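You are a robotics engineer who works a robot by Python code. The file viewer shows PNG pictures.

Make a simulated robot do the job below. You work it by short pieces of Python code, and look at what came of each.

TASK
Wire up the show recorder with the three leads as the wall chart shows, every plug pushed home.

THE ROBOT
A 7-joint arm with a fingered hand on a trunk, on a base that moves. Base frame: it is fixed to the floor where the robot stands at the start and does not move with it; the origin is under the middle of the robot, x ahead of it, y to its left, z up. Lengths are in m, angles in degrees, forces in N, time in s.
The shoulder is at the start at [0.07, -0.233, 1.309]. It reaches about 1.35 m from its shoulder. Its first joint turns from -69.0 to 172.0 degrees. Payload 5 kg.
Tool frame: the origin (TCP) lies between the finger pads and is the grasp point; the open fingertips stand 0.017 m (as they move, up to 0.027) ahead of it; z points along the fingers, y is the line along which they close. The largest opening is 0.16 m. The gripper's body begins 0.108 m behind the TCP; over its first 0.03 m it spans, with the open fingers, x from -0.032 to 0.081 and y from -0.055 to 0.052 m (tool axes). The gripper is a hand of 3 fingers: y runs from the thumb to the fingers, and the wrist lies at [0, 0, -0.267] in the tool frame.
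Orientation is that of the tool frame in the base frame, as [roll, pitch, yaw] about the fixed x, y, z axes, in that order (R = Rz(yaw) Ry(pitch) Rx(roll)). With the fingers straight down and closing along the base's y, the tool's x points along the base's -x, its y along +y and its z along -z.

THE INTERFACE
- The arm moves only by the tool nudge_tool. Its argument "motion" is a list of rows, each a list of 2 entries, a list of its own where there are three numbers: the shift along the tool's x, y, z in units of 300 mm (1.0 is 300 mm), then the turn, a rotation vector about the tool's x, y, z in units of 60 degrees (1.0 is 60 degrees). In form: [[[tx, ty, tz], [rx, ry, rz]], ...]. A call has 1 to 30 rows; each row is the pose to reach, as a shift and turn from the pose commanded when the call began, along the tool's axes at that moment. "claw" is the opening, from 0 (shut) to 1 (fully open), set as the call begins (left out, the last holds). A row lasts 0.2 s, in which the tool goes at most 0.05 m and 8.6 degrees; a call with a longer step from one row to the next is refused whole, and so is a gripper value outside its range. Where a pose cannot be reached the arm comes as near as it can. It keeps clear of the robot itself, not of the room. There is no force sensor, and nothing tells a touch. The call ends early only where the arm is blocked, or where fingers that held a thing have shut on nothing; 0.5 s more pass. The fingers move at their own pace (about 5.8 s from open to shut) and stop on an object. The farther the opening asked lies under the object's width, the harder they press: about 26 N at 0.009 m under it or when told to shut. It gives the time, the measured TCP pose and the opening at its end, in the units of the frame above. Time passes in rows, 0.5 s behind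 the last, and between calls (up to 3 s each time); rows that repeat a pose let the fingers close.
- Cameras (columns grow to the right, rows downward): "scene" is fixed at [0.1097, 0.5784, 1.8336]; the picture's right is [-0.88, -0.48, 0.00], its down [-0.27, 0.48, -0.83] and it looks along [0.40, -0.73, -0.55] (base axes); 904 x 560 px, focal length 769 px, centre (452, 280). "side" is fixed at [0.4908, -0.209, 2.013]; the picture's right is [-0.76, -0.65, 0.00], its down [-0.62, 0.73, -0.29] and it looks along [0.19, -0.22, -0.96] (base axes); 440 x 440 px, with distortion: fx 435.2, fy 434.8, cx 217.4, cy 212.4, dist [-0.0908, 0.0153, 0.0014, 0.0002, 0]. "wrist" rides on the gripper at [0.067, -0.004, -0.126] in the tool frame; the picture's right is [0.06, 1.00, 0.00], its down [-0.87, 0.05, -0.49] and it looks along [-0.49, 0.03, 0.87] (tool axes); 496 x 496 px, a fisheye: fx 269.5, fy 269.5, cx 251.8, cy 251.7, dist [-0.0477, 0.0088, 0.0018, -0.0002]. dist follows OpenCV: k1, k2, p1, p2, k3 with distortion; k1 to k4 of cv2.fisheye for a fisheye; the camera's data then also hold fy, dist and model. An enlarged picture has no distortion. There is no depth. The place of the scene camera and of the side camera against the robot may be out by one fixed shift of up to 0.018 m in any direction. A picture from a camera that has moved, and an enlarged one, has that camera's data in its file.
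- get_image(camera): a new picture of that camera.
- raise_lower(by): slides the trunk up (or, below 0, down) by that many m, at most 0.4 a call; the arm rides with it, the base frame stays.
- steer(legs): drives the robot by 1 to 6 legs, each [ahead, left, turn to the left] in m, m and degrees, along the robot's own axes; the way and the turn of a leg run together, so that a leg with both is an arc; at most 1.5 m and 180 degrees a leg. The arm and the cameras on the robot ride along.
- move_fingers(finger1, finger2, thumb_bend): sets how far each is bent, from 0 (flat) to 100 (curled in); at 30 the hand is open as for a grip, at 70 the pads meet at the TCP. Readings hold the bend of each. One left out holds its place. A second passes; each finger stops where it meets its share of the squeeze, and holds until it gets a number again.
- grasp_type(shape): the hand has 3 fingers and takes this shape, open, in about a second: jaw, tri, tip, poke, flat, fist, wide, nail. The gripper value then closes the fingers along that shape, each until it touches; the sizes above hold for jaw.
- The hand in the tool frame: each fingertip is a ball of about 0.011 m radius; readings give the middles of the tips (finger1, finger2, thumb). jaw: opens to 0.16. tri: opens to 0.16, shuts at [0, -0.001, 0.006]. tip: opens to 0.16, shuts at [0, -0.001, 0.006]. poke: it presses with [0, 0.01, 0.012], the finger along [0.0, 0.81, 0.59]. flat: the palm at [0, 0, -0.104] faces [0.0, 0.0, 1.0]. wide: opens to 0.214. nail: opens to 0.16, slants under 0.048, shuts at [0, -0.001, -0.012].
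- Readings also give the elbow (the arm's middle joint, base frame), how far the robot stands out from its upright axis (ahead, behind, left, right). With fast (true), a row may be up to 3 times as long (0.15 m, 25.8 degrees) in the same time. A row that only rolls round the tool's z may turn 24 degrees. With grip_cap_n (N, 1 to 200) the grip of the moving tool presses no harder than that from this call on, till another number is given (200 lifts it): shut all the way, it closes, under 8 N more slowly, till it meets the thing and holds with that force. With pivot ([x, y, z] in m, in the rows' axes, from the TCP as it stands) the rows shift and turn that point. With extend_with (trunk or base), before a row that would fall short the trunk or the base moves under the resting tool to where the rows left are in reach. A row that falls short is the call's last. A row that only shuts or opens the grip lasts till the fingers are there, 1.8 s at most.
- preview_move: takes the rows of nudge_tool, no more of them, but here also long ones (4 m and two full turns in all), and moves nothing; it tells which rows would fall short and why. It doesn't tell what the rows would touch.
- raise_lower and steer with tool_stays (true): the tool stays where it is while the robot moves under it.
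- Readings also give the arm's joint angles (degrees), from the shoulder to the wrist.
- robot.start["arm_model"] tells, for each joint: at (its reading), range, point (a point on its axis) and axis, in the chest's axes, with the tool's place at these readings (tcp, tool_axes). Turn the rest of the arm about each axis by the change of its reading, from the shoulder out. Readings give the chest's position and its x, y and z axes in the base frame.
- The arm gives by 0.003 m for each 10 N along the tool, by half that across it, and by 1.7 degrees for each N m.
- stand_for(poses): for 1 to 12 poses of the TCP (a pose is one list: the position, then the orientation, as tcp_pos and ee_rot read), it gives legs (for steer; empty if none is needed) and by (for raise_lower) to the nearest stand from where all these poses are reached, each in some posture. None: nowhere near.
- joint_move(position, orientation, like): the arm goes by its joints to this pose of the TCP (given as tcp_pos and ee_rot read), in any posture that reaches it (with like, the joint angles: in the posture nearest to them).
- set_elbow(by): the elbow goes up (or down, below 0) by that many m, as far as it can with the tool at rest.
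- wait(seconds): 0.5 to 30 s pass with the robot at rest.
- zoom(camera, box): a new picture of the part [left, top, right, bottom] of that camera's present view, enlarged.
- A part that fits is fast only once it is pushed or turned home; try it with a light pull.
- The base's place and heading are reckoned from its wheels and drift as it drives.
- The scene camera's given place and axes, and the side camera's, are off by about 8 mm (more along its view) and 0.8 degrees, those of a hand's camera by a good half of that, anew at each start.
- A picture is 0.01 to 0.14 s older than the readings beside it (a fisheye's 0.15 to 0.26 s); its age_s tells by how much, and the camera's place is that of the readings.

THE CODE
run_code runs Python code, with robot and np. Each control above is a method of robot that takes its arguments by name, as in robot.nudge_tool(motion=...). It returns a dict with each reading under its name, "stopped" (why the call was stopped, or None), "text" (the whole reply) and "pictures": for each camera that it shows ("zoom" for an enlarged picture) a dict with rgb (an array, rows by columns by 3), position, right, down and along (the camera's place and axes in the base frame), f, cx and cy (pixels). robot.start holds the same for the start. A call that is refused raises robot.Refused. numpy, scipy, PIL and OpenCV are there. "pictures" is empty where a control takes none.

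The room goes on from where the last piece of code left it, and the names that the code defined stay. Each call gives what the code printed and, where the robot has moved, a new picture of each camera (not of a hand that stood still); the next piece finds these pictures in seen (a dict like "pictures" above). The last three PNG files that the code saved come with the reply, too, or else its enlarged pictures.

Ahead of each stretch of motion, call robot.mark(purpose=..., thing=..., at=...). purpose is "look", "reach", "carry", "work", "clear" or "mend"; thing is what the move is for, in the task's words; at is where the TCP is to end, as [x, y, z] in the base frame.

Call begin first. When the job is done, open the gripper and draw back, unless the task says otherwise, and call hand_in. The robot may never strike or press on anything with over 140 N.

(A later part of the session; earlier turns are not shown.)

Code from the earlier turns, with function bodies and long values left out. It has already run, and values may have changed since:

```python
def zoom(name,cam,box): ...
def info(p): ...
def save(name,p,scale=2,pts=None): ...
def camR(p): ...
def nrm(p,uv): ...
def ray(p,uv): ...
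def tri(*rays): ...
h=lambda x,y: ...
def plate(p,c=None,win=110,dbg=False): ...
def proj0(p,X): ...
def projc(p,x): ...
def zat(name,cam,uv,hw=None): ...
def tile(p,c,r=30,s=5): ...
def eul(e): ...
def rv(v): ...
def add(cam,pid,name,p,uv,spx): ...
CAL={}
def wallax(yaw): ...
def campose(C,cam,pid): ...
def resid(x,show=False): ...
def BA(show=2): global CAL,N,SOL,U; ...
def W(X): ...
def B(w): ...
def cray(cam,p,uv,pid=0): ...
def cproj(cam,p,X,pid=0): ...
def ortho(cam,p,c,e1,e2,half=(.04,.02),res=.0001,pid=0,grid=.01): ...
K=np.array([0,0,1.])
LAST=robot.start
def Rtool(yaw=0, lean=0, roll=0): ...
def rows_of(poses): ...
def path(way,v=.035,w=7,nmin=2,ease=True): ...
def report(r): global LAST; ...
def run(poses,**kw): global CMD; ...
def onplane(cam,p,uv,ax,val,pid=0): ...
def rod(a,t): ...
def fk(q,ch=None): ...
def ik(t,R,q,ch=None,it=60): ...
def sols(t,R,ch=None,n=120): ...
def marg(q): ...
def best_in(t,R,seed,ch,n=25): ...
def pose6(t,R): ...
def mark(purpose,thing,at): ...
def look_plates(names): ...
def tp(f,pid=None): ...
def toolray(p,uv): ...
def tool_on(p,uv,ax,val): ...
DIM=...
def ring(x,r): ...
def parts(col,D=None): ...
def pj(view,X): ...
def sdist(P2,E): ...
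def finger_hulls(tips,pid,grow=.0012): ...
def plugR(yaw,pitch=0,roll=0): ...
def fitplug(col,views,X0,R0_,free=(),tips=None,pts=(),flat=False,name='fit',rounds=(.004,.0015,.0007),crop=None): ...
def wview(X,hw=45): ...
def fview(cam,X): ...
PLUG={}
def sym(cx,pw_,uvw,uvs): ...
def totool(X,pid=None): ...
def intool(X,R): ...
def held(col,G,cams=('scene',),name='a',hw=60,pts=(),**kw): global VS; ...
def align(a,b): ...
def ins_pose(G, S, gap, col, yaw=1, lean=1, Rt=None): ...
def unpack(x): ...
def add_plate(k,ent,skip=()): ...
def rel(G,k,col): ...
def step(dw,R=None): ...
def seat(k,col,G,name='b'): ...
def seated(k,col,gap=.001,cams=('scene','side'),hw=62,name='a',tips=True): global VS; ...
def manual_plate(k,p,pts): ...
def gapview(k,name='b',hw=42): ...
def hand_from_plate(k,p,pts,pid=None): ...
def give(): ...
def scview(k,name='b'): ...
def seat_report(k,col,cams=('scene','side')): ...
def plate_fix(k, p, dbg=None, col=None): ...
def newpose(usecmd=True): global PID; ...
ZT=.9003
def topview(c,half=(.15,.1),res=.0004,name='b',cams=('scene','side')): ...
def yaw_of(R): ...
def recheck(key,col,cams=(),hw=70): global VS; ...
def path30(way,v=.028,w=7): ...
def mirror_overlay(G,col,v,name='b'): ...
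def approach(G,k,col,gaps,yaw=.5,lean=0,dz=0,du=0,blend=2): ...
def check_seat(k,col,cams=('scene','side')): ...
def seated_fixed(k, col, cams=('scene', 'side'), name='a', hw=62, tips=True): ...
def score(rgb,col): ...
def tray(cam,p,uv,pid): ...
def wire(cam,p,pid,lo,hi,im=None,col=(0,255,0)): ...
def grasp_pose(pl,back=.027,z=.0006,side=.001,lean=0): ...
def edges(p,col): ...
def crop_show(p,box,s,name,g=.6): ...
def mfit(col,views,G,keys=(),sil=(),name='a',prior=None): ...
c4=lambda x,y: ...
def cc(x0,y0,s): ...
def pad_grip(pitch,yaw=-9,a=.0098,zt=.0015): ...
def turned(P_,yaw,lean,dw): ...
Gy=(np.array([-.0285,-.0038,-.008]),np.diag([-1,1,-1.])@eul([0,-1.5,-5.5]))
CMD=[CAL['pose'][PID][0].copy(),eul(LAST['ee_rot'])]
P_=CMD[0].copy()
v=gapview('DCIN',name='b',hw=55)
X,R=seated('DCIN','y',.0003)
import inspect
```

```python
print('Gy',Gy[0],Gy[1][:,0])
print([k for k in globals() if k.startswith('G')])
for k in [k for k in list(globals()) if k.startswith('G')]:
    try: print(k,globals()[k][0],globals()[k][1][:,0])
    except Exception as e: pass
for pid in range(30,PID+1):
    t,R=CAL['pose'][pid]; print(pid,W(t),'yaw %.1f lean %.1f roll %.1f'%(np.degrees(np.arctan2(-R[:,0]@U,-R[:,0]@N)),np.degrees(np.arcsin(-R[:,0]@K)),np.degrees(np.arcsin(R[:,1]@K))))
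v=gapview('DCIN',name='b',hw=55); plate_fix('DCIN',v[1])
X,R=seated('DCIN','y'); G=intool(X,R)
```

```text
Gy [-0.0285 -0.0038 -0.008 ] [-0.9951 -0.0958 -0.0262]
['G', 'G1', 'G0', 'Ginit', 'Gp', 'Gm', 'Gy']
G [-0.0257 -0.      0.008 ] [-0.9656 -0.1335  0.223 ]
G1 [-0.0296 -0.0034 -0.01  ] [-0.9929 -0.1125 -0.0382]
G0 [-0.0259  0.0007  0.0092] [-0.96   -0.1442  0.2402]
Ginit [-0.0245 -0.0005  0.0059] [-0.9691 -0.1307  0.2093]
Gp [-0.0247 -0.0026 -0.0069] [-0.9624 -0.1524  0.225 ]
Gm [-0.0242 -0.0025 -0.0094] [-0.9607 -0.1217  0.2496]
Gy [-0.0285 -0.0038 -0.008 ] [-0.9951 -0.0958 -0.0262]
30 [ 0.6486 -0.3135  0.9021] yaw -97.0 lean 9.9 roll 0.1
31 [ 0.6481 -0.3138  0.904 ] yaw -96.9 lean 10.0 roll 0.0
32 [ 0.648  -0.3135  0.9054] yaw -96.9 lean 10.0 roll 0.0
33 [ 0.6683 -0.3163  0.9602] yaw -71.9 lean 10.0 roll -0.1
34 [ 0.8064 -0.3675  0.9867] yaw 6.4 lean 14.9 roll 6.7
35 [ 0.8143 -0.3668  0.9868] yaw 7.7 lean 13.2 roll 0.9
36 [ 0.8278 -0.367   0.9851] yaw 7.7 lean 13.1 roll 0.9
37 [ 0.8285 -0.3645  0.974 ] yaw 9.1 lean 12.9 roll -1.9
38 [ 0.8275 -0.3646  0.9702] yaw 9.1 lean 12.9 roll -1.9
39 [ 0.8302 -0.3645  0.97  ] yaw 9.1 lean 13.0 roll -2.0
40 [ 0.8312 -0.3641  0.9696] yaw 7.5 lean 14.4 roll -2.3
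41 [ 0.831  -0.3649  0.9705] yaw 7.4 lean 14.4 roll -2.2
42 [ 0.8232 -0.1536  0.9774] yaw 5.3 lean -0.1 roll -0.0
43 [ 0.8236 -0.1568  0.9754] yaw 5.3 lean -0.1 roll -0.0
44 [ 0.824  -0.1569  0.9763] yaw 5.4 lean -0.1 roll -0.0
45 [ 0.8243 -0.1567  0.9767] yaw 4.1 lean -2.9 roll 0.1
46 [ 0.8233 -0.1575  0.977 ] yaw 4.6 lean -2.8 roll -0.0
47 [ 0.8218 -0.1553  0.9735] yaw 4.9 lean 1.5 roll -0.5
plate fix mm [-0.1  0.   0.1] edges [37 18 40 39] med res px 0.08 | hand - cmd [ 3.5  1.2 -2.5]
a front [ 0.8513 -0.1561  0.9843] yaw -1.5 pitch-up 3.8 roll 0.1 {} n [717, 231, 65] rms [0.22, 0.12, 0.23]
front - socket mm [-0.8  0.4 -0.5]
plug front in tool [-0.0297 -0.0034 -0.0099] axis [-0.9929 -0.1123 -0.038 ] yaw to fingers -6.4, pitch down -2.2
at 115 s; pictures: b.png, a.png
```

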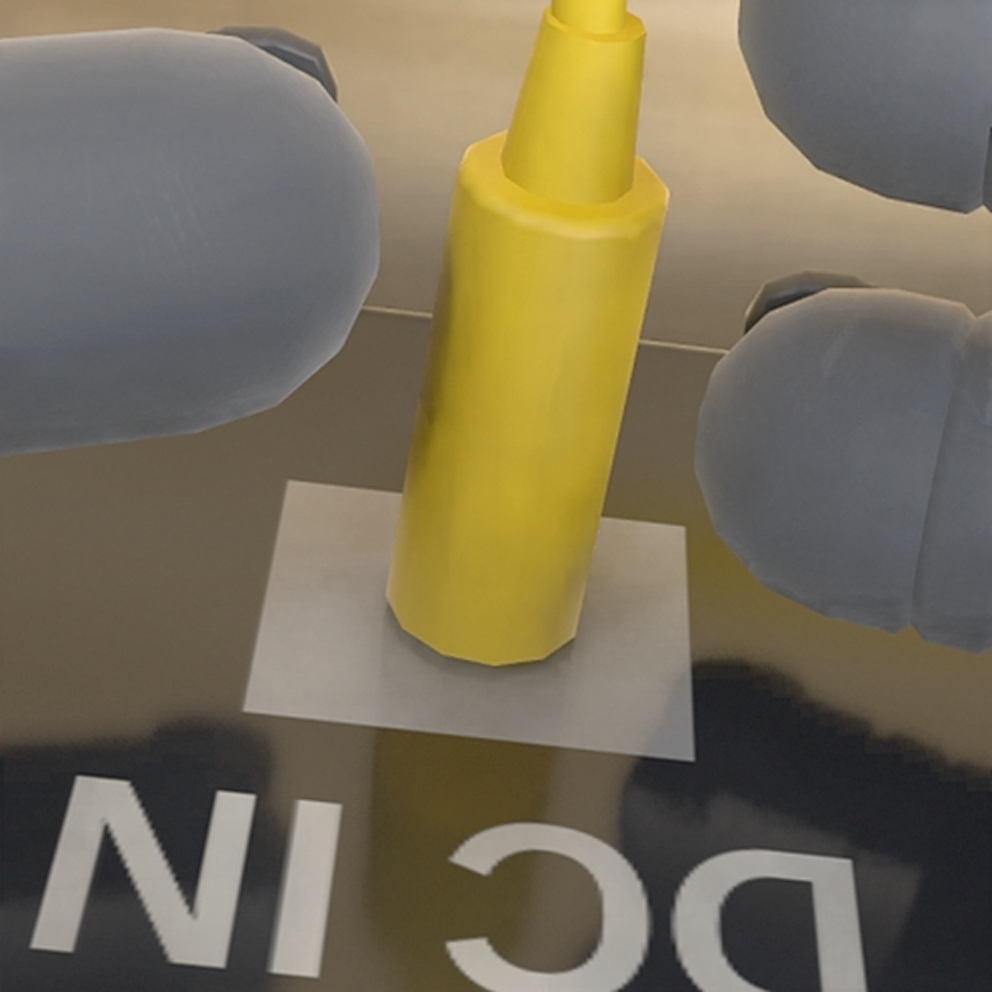

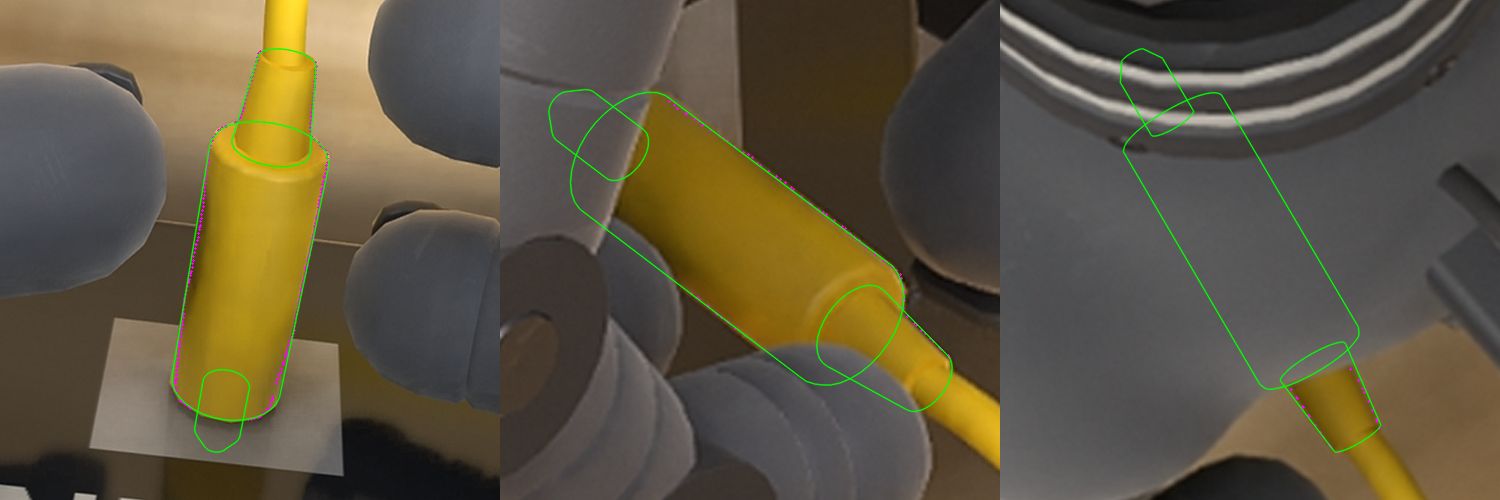

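```python
CMD=[CAL['pose'][PID][0].copy(),CMD[1]]
Pp=X-R[:,0]*.022
Rn=Rtool(5.5,5.5)
tn=Pp-Rn@np.array([-.0068,-.0012,-.0120])
print('shift',(W(tn-CMD[0])*1000).round(1),'front in tool',Rn.T@(X-tn))
mark('mend','yellow lead plug in DC IN',tn)
run(path([(tn,Rn)],nmin=2))
run([tuple(CMD)],claw=0,grip_cap_n=25)
newpose(); give()
v=gapview('DCIN',name='b',hw=55); plate_fix('DCIN',v[1])
X,R=seated('DCIN','y'); G=intool(X,R)
```

```text
shift [ 1.9  0.5 -3.3] front in tool [-0.0286 -0.0039 -0.0114]
t 116.3 stopped None | tcp(n,u,z) [ 0.8232 -0.1555  0.9705] err mm [-0.5 -0.7  0.2] rot err [ 0.08  0.2  -0.26]
  gap 0.0188 bend [71.0, 71.0, 55.0] tips [[0.0152, 0.0202, -0.012], [-0.0148, 0.0203, -0.0122], [0.0003, -0.0213, -0.0133]] q [92.0, 53.5, -115.2, 102.7, -64.3, -8.9, 59.7]
t 117.5 stopped None | tcp(n,u,z) [ 0.8229 -0.1555  0.9706] err mm [-0.8 -0.7  0.3] rot err [ 0.09  0.2  -0.16]
  gap 0.0064 bend [74.0, 73.0, 59.0] tips [[0.0151, 0.0116, -0.0132], [-0.0142, 0.0135, -0.0125], [-0.0001, -0.0156, -0.014]] q [92.0, 53.5, -115.1, 102.8, -64.2, -8.9, 59.7]
cmd - fk (mm) [ 5.3 -3.6 -6.6] chest [ 0.009  -0.0049  1.5076]
plate fix mm [-0.5 -0.7 -0.3] edges [16 11 40 28] med res px 0.13 | hand - cmd [-0.7 -0.8 -0.2]
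a front [ 0.8512 -0.1559  0.9845] yaw -0.1 pitch-up 2.2 roll 0.0 {} n [336, 46, 0] rms [0.26, 0.05, None]
front - socket mm [-0.9  0.5 -0.3]
plug front in tool [-0.0293 -0.0031 -0.0118] axis [-0.9935 -0.0988  0.0562] yaw to fingers -5.7, pitch down 3.2
at 118 s; pictures: scene, wrist, side, b.png, a.png
```

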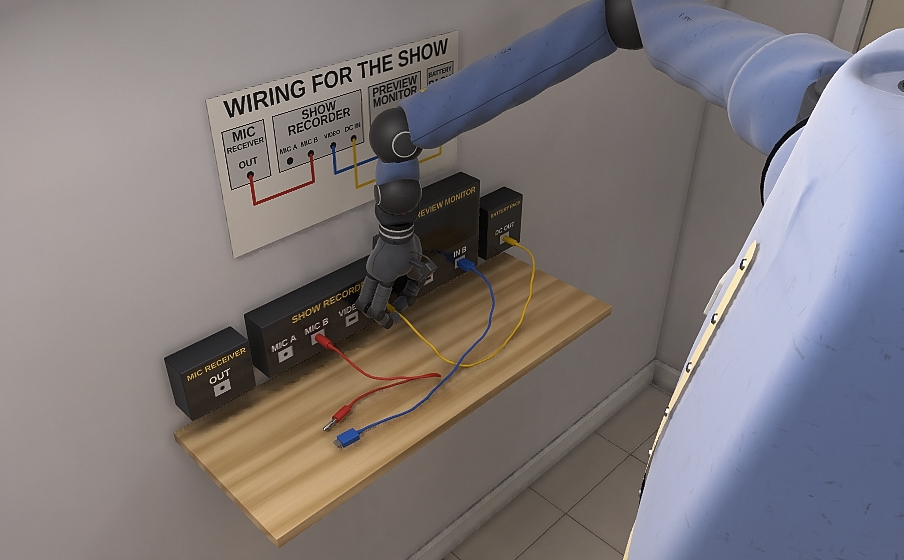

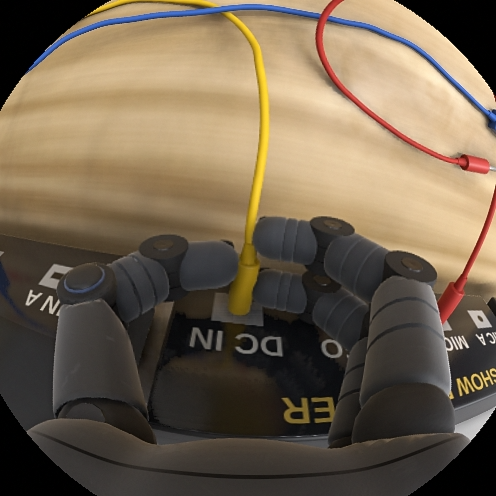

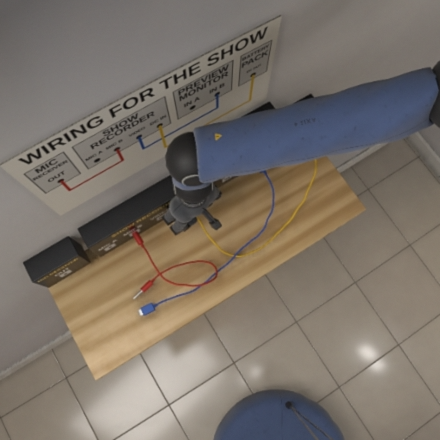

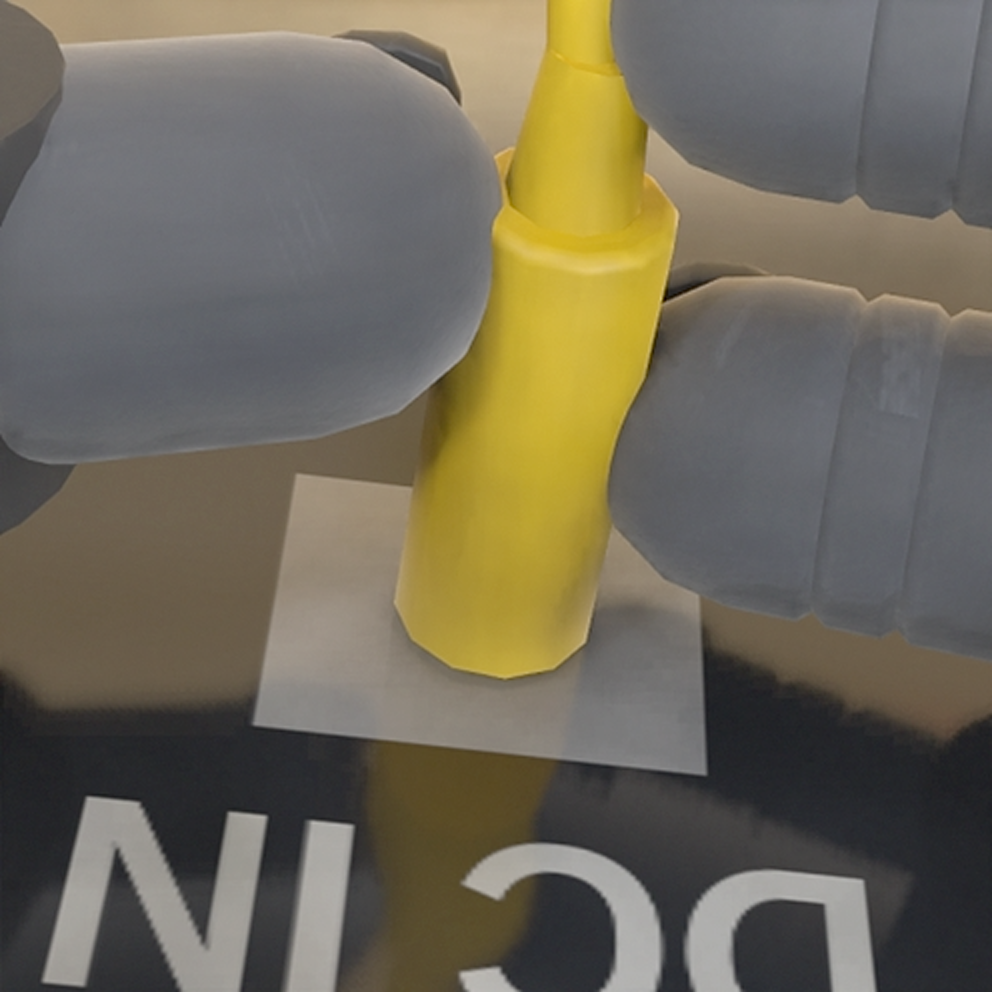

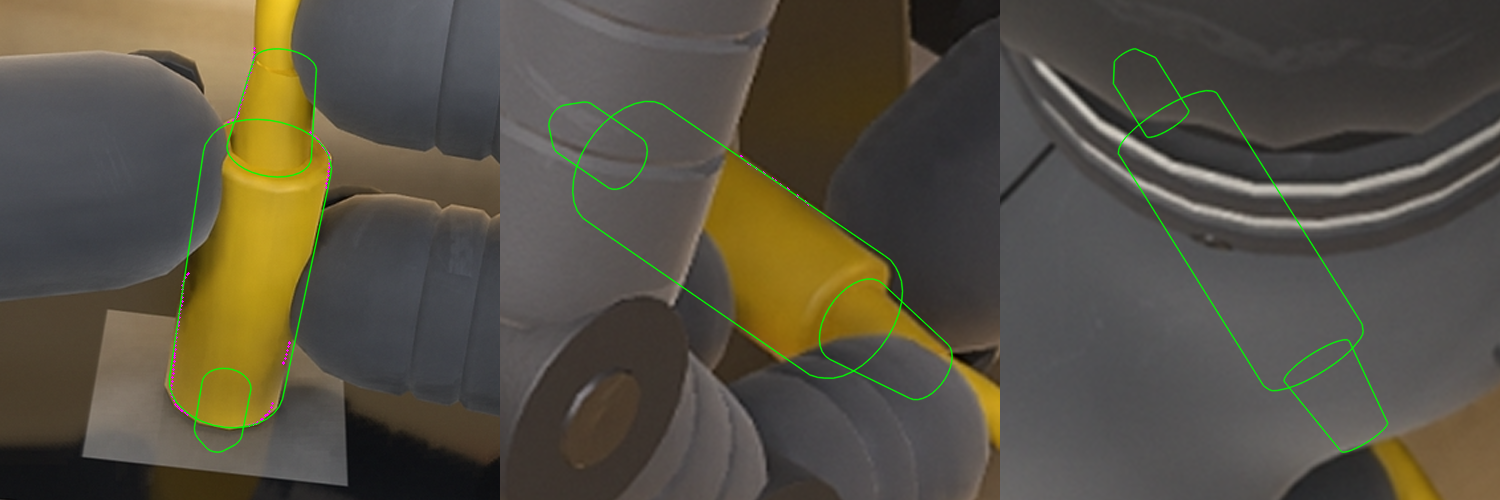

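```python
ps=[step([2.5,0,.8]),step([5.5,0,1.0]),step([8,0,1.0])]
mark('work','yellow lead plug in DC IN',ps[-1][0])
run(ps); newpose(False); give()
v=gapview('DCIN',name='b',hw=55); plate_fix('DCIN',v[1])
X,R=seated('DCIN','y'); G=intool(X,R)
_=seated_fixed('DCIN','y',name='c')
```

```text
t 118.5 stopped None | tcp(n,u,z) [ 0.8242 -0.1563  0.9697] err mm [-7.5 -1.5 -1.6] rot err [ 0.18  0.2  -0.26]
  gap 0.0064 bend [74.0, 73.0, 86.0] tips [[0.0151, 0.0116, -0.0132], [-0.0142, 0.0135, -0.0125], [-0.0005, -0.0152, -0.0155]] q [91.9, 53.3, -115.0, 102.2, -64.2, -8.6, 59.1]
cmd - fk (mm) [ 9.8 -3.8 -5. ] chest [ 0.0053 -0.0051  1.5064]
plate fix mm [0.3 0.3 0.7] edges [ 9 11 40 28] med res px 0.14 | hand - cmd [-7.2 -1.2 -0.9]
a front [ 0.8518 -0.1559  0.9847] yaw 0.3 pitch-up 1.5 roll -0.0 {} n [275, 42, 0] rms [0.29, 0.07, None]
front - socket mm [-0.3  0.5 -0.1]
plug front in tool [-0.0285 -0.0025 -0.0117] axis [-0.9934 -0.0932  0.0671] yaw to fingers -5.3, pitch down 3.8
   DCIN wrist gap mm -0.2 contrast 86
   DCIN scene gap mm -2.0 contrast 5
   DCIN side gap mm 8.9 contrast 9
at 119 s; pictures: scene, wrist, side, b.png, a.png, c.png
```

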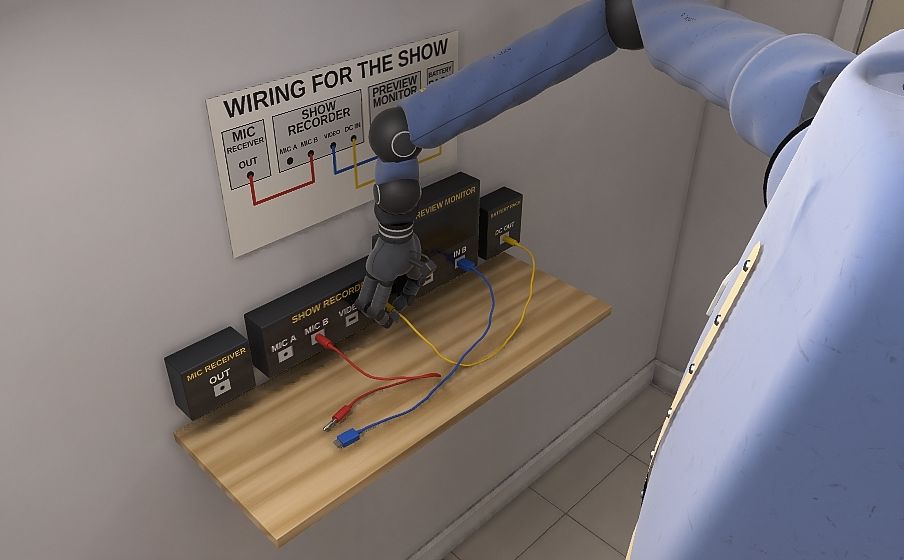

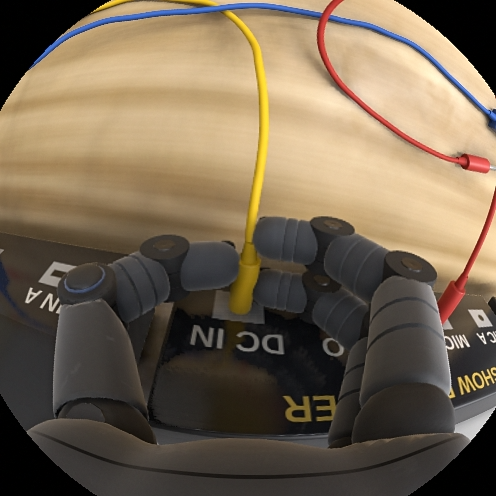

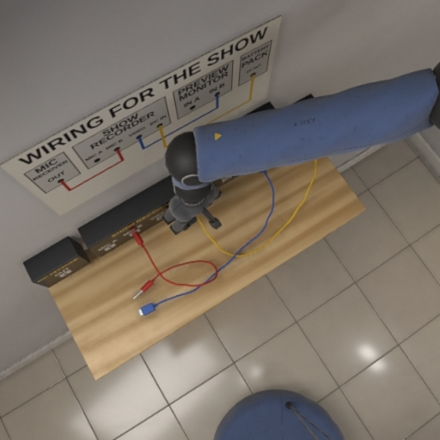

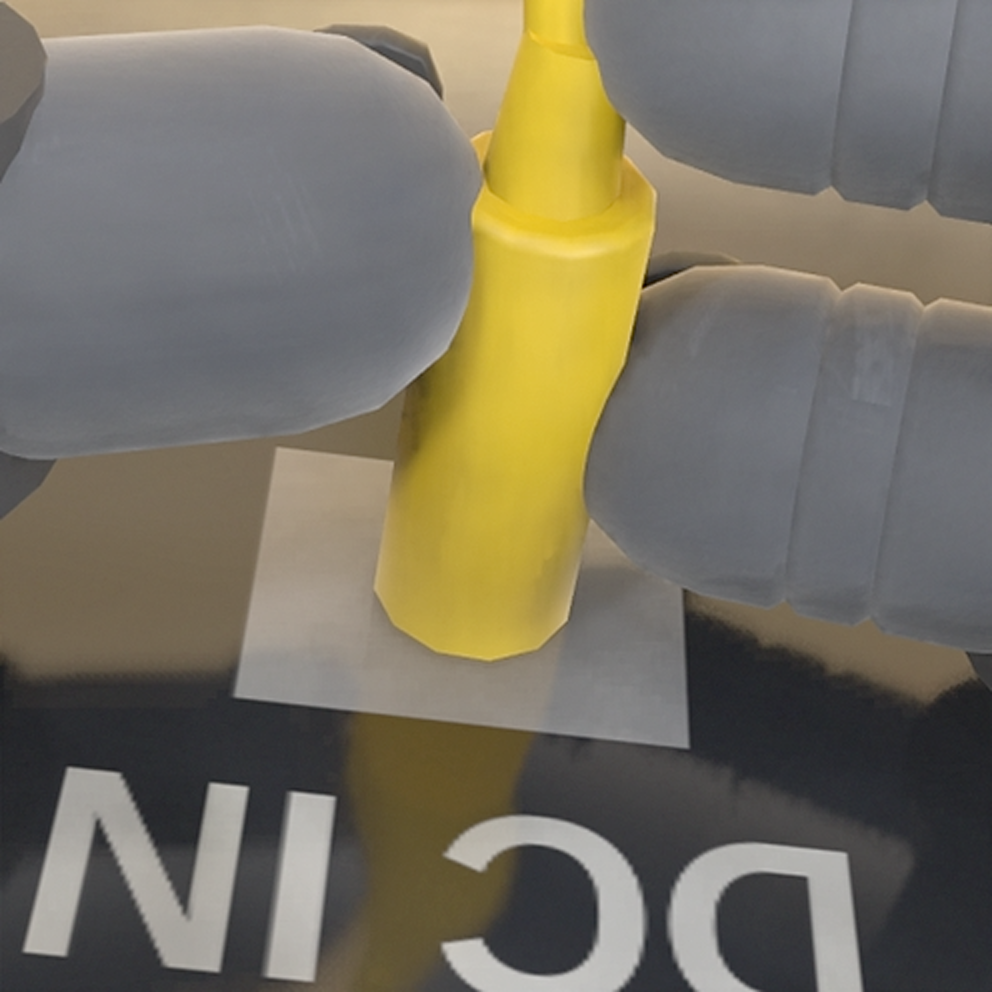

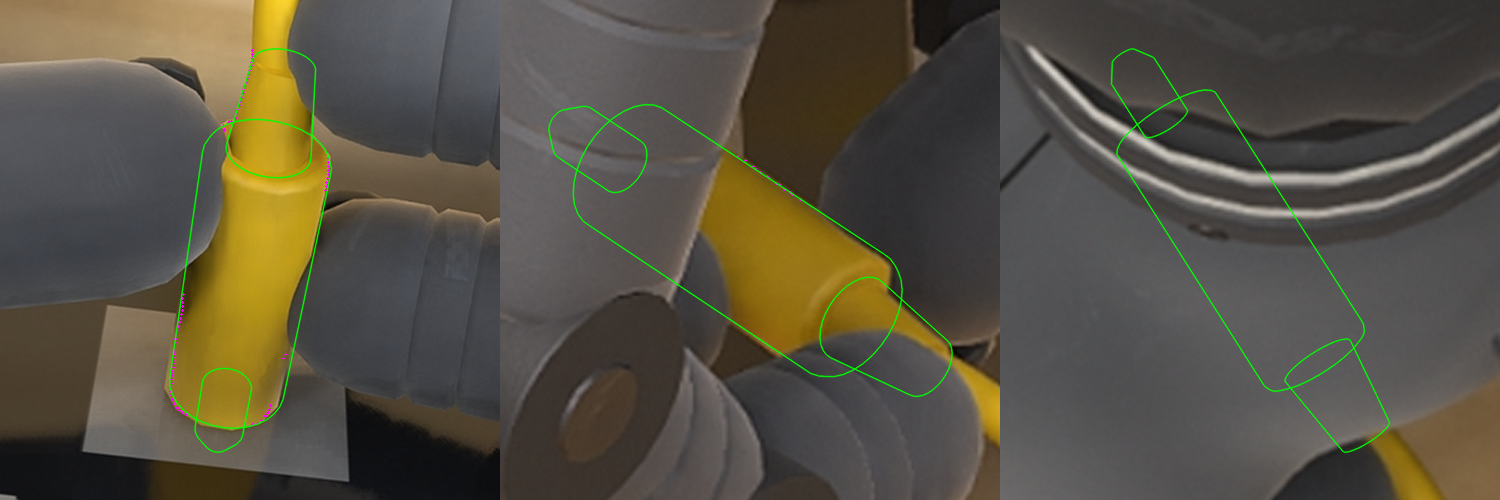

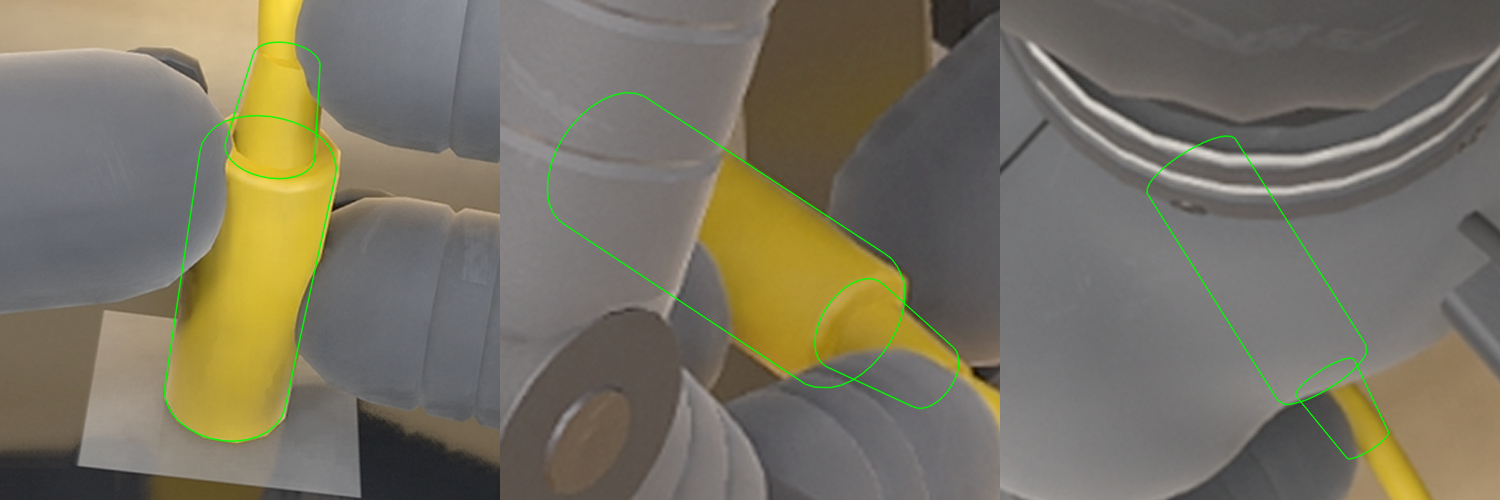

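```python
ps=[step([-4,-.4,-.3]),step([-7.5,-.7,-.5]),step([-9,-.7,-.5])]
mark('work','yellow lead plug in DC IN',ps[-1][0])
run(ps); newpose(False); give()
v=gapview('DCIN',name='b',hw=55); plate_fix('DCIN',v[1])
X,R=seated('DCIN','y'); G=intool(X,R)
_=seated_fixed('DCIN','y',name='c')
```

```text
t 119.3 stopped None | tcp(n,u,z) [ 0.8229 -0.157   0.9709] err mm [ 0.2 -1.4  0.1] rot err [ 0.09  0.2  -0.16]
  gap 0.0064 bend [74.0, 73.0, 87.0] tips [[0.0151, 0.0116, -0.0132], [-0.0142, 0.0135, -0.0125], [-0.0005, -0.0152, -0.0155]] q [91.9, 53.6, -114.9, 102.8, -64.4, -9.0, 59.6]
cmd - fk (mm) [ 4.1 -3.1 -6.4] chest [ 0.0096 -0.0062  1.5068]
plate fix mm [ 0.9  0.9 -0.6] edges [12 11 40 28] med res px 0.13 | hand - cmd [ 1.2 -0.5 -0.5]
a front [ 0.8519 -0.1559  0.9845] yaw 0.2 pitch-up 1.1 roll -0.0 {} n [306, 43, 0] rms [0.27, 0.07, None]
front - socket mm [-0.2  0.5 -0.3]
plug front in tool [-0.0291 -0.0026 -0.0115] axis [-0.9929 -0.0932  0.0746] yaw to fingers -5.3, pitch down 4.3
   DCIN wrist gap mm -0.1 contrast 87
   DCIN scene gap mm -2.0 contrast 6
   DCIN side gap mm 8.9 contrast 8
at 119 s; pictures: scene, wrist, side, b.png, a.png, c.png
```

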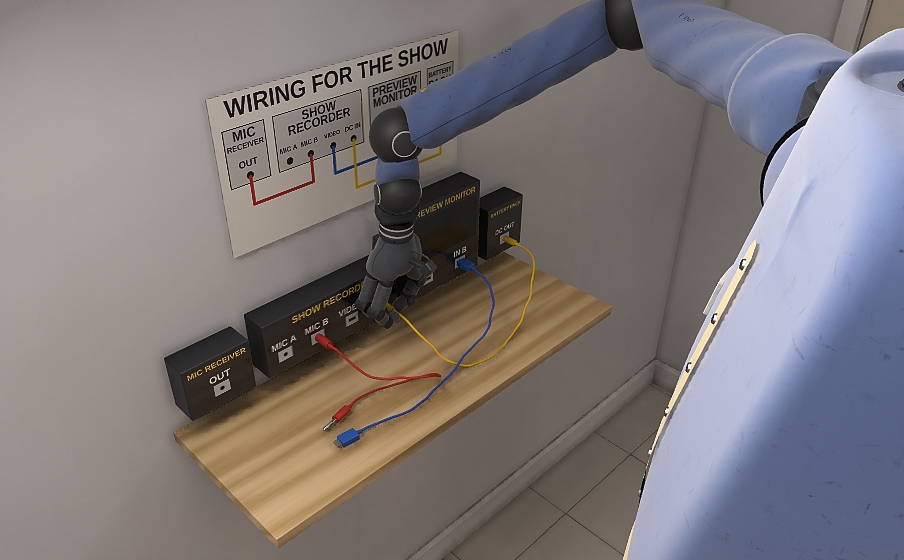

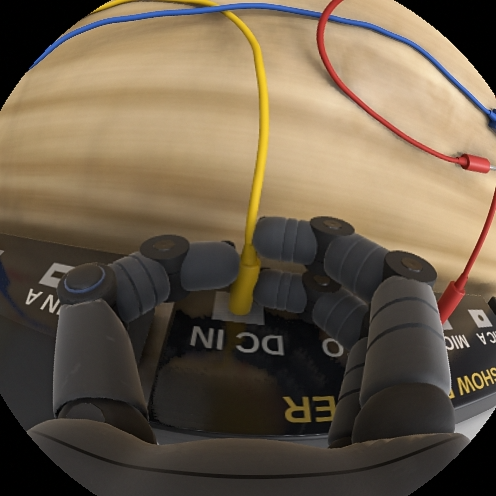

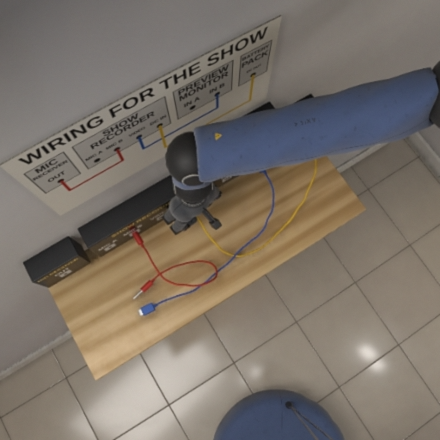

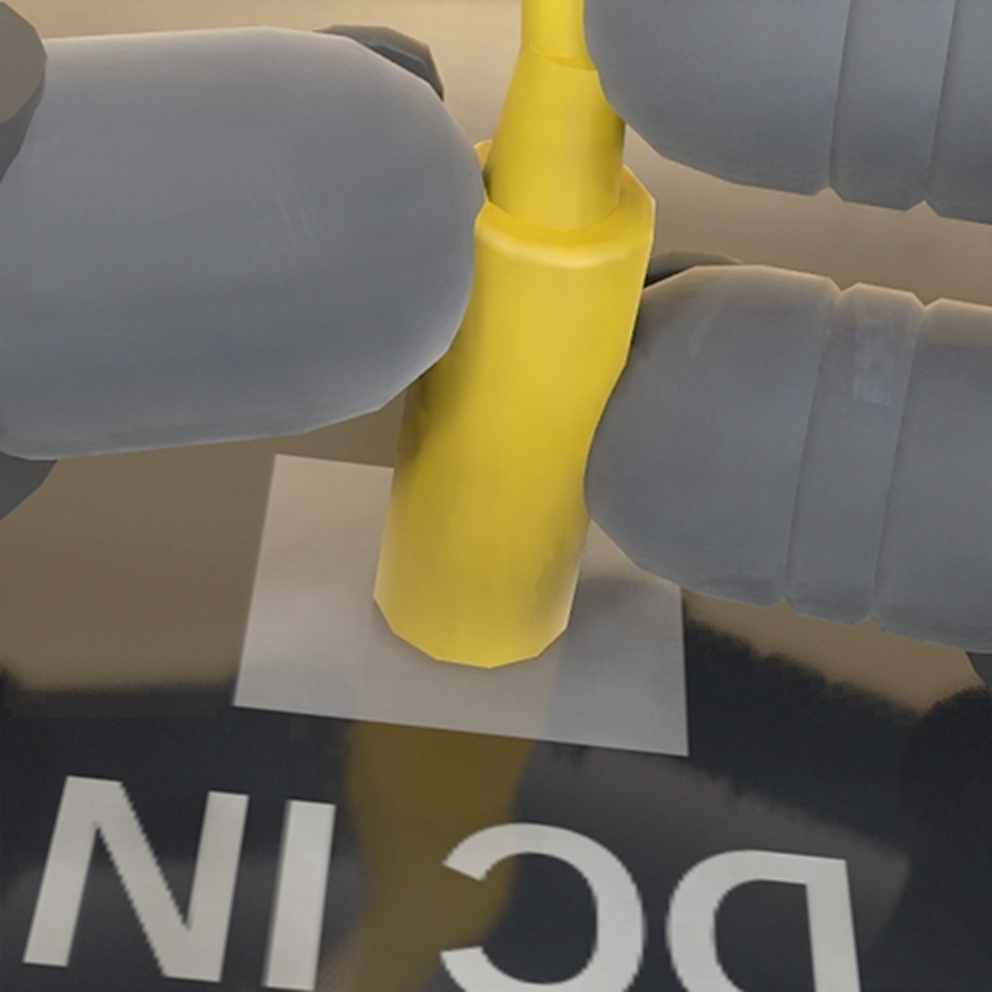

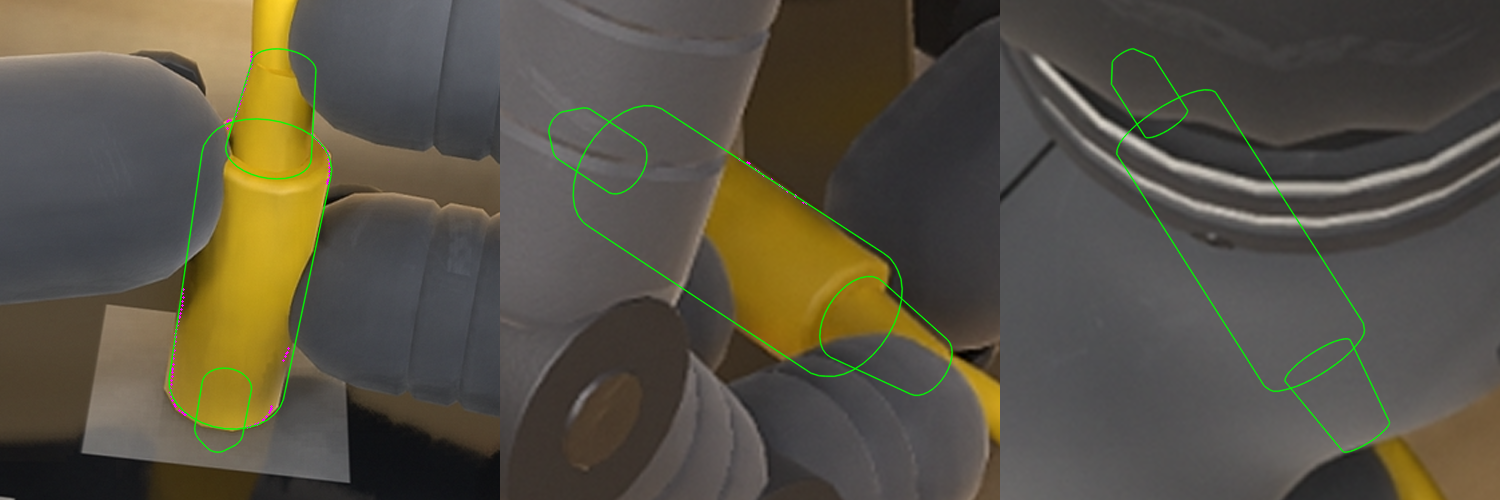

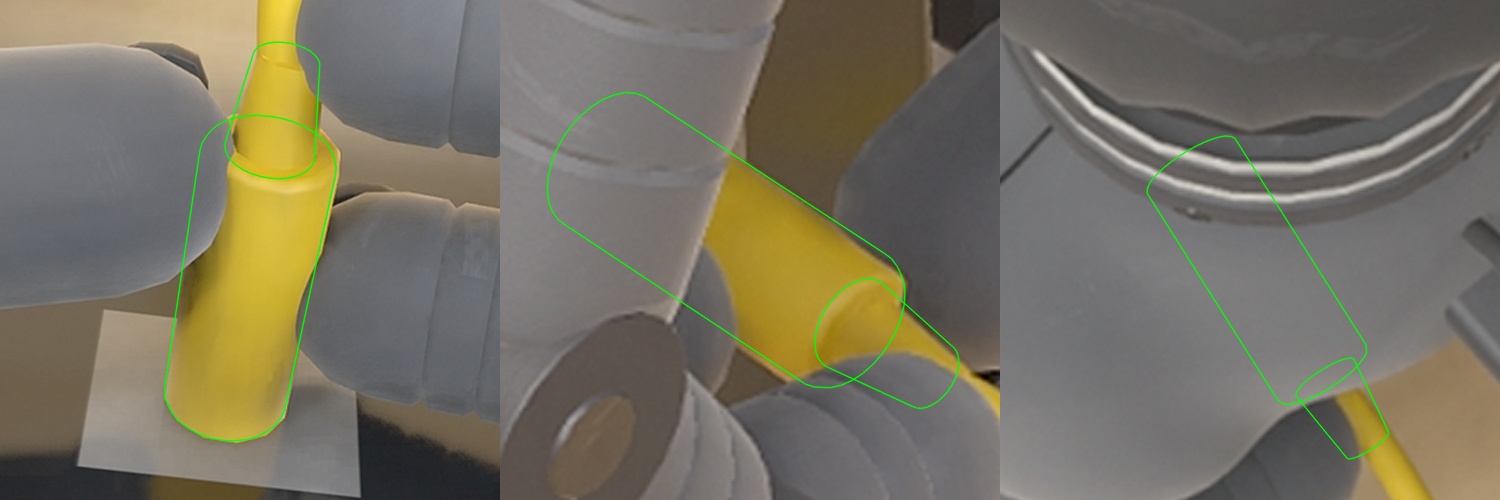

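```python
Xb,Rb_=PLUG['bL'][:2]; c=Xb-Rb_[:,0]*.014
PLUG['bL']=fitplug('b',[fview('scene',c),fview('side',c)],Xb,Rb_,flat=True,name='a',rounds=(.01,.005,.002,.001))
Xr=B(np.array([.737,.052,.9075])); Rr_=plugR(102); c=Xr-Rr_[:,0]*.005
PLUG['rL']=fitplug('r',[fview('scene',c),fview('side',c)],Xr,Rr_,flat=True,name='b',rounds=(.01,.005,.002,.001))
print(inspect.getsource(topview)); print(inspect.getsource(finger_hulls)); print(DIM); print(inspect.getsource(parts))
_=topview(B(np.array([.73,-.02,ZT])),.17,name='c')
```

```text
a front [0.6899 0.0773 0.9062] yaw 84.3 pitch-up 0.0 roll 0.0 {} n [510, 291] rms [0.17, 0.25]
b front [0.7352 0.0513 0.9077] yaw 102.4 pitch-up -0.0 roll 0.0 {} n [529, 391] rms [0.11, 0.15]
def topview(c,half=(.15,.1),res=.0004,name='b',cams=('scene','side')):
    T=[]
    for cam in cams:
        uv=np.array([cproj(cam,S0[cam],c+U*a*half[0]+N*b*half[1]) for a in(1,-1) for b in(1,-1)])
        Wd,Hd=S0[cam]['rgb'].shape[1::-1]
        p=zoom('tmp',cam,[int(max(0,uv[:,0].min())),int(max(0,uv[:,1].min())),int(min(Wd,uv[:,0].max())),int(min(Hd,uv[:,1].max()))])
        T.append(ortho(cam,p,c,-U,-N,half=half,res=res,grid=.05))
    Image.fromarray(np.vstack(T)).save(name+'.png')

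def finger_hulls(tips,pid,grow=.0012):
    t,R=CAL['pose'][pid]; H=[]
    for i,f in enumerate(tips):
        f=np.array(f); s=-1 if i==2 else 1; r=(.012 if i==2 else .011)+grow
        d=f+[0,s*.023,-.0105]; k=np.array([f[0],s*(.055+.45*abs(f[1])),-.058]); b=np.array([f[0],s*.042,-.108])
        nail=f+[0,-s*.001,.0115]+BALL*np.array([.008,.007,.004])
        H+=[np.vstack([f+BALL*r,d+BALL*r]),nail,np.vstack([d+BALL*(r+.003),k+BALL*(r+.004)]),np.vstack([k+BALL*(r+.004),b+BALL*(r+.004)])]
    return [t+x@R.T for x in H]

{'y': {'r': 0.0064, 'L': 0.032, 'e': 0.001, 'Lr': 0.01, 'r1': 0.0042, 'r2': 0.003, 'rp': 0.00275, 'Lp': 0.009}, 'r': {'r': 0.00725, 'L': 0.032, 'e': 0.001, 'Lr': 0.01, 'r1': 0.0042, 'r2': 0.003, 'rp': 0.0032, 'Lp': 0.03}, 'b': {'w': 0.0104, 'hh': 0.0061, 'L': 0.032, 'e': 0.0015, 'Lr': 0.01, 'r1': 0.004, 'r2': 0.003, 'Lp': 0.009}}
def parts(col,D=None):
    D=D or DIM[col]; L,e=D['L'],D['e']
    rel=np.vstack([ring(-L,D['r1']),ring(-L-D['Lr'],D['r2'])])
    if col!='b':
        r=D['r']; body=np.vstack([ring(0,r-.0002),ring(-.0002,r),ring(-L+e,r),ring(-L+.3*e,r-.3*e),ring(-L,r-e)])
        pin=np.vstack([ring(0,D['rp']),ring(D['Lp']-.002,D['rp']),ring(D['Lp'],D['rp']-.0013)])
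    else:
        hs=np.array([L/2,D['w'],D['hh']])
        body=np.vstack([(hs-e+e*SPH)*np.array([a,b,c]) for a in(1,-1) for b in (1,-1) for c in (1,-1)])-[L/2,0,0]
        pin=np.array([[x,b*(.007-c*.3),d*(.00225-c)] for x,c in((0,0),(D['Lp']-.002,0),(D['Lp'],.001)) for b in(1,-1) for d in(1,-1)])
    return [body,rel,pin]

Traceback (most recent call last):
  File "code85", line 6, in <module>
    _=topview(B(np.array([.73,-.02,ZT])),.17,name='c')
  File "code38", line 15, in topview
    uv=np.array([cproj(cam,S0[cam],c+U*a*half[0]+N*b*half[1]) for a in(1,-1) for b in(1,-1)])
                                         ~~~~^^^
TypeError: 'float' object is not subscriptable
at 119 s; pictures: a.png, b.png
```

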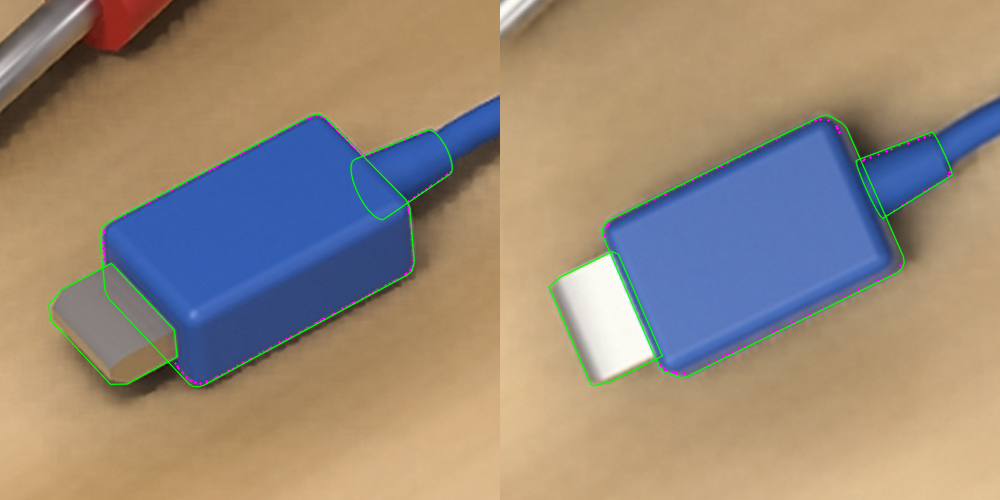

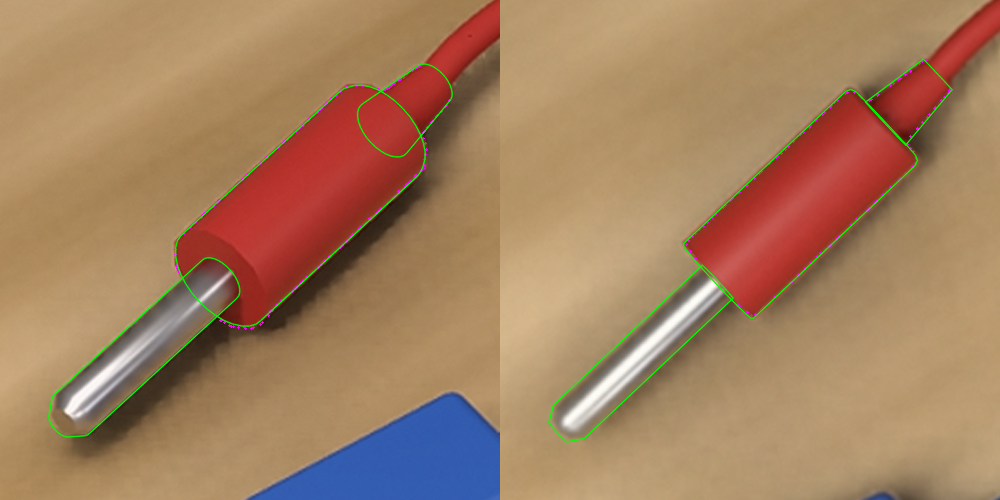

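```python
topview(B(np.array([.73,-.08,ZT])),(.26,.13),res=.0004,name='c')
p=zoom('a','scene',[300,320,500,470])
p=zoom('b','side',[125,215,275,330])
```

```text
at 119 s; pictures: c.png
```

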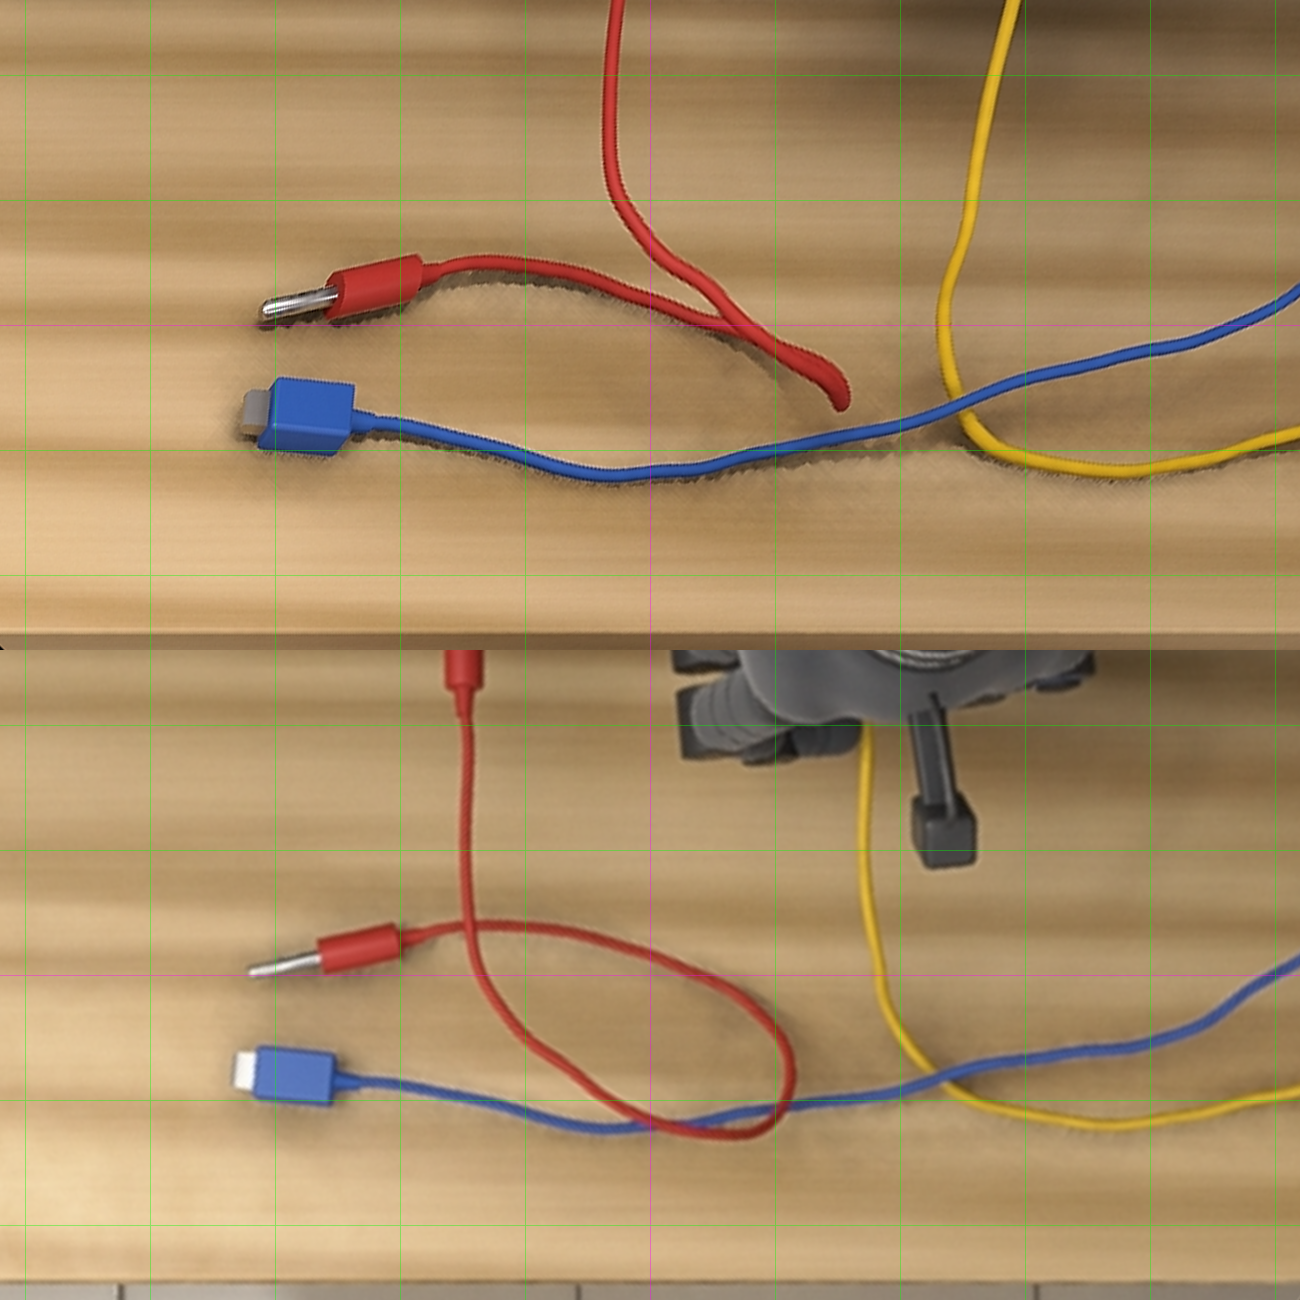

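```python
print(robot.start['text'][:1500])
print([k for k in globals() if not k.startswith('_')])
save('a',robot.start['pictures']['wrist'],2)
save('b',robot.start['pictures']['scene'],2)
```

```text
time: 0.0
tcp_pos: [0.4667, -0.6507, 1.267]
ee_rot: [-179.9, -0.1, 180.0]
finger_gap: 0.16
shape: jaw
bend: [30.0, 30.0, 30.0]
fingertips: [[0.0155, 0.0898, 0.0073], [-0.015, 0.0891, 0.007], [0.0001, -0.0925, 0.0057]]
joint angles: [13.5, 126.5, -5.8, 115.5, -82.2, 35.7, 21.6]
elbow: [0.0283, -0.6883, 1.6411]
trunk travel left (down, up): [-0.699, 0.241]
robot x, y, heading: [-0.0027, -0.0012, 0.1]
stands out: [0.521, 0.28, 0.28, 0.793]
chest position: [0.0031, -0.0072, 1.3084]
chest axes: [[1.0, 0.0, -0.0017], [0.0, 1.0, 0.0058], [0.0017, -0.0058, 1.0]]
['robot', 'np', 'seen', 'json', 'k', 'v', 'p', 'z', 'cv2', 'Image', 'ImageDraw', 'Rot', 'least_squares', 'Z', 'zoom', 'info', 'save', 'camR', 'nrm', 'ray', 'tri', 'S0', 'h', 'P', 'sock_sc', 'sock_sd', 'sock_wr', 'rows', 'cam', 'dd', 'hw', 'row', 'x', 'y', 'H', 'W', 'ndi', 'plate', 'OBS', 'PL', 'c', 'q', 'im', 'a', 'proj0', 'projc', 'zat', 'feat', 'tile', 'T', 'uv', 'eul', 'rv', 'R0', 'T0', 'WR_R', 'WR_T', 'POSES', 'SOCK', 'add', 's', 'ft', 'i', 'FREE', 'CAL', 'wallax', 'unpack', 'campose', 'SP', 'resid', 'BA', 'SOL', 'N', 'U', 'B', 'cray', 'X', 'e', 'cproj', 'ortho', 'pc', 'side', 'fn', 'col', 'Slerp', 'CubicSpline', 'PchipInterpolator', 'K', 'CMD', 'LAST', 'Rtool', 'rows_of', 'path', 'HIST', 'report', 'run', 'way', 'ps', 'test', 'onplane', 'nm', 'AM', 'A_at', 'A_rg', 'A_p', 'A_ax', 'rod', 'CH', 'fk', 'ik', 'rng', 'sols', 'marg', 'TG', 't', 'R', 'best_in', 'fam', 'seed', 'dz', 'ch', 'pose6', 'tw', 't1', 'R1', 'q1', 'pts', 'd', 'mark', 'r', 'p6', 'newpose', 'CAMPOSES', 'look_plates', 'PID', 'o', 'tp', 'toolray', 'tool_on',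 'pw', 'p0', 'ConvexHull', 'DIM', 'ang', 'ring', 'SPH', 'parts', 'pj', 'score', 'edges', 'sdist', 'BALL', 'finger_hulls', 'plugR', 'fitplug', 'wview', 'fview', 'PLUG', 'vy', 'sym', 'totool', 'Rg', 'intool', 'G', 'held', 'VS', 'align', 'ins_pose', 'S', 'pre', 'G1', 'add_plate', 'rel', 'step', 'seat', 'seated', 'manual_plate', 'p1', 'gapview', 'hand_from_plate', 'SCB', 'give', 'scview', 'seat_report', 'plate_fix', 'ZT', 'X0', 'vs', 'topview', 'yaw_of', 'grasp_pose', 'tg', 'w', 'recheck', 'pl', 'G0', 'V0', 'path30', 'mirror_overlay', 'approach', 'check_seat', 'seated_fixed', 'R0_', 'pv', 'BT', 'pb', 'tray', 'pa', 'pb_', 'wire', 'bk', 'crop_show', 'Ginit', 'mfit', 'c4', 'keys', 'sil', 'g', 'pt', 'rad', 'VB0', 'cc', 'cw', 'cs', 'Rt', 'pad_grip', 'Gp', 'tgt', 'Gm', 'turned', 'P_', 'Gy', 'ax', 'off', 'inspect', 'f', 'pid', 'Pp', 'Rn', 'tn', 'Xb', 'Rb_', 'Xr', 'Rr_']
at 119 s; pictures: a.png, b.png
```

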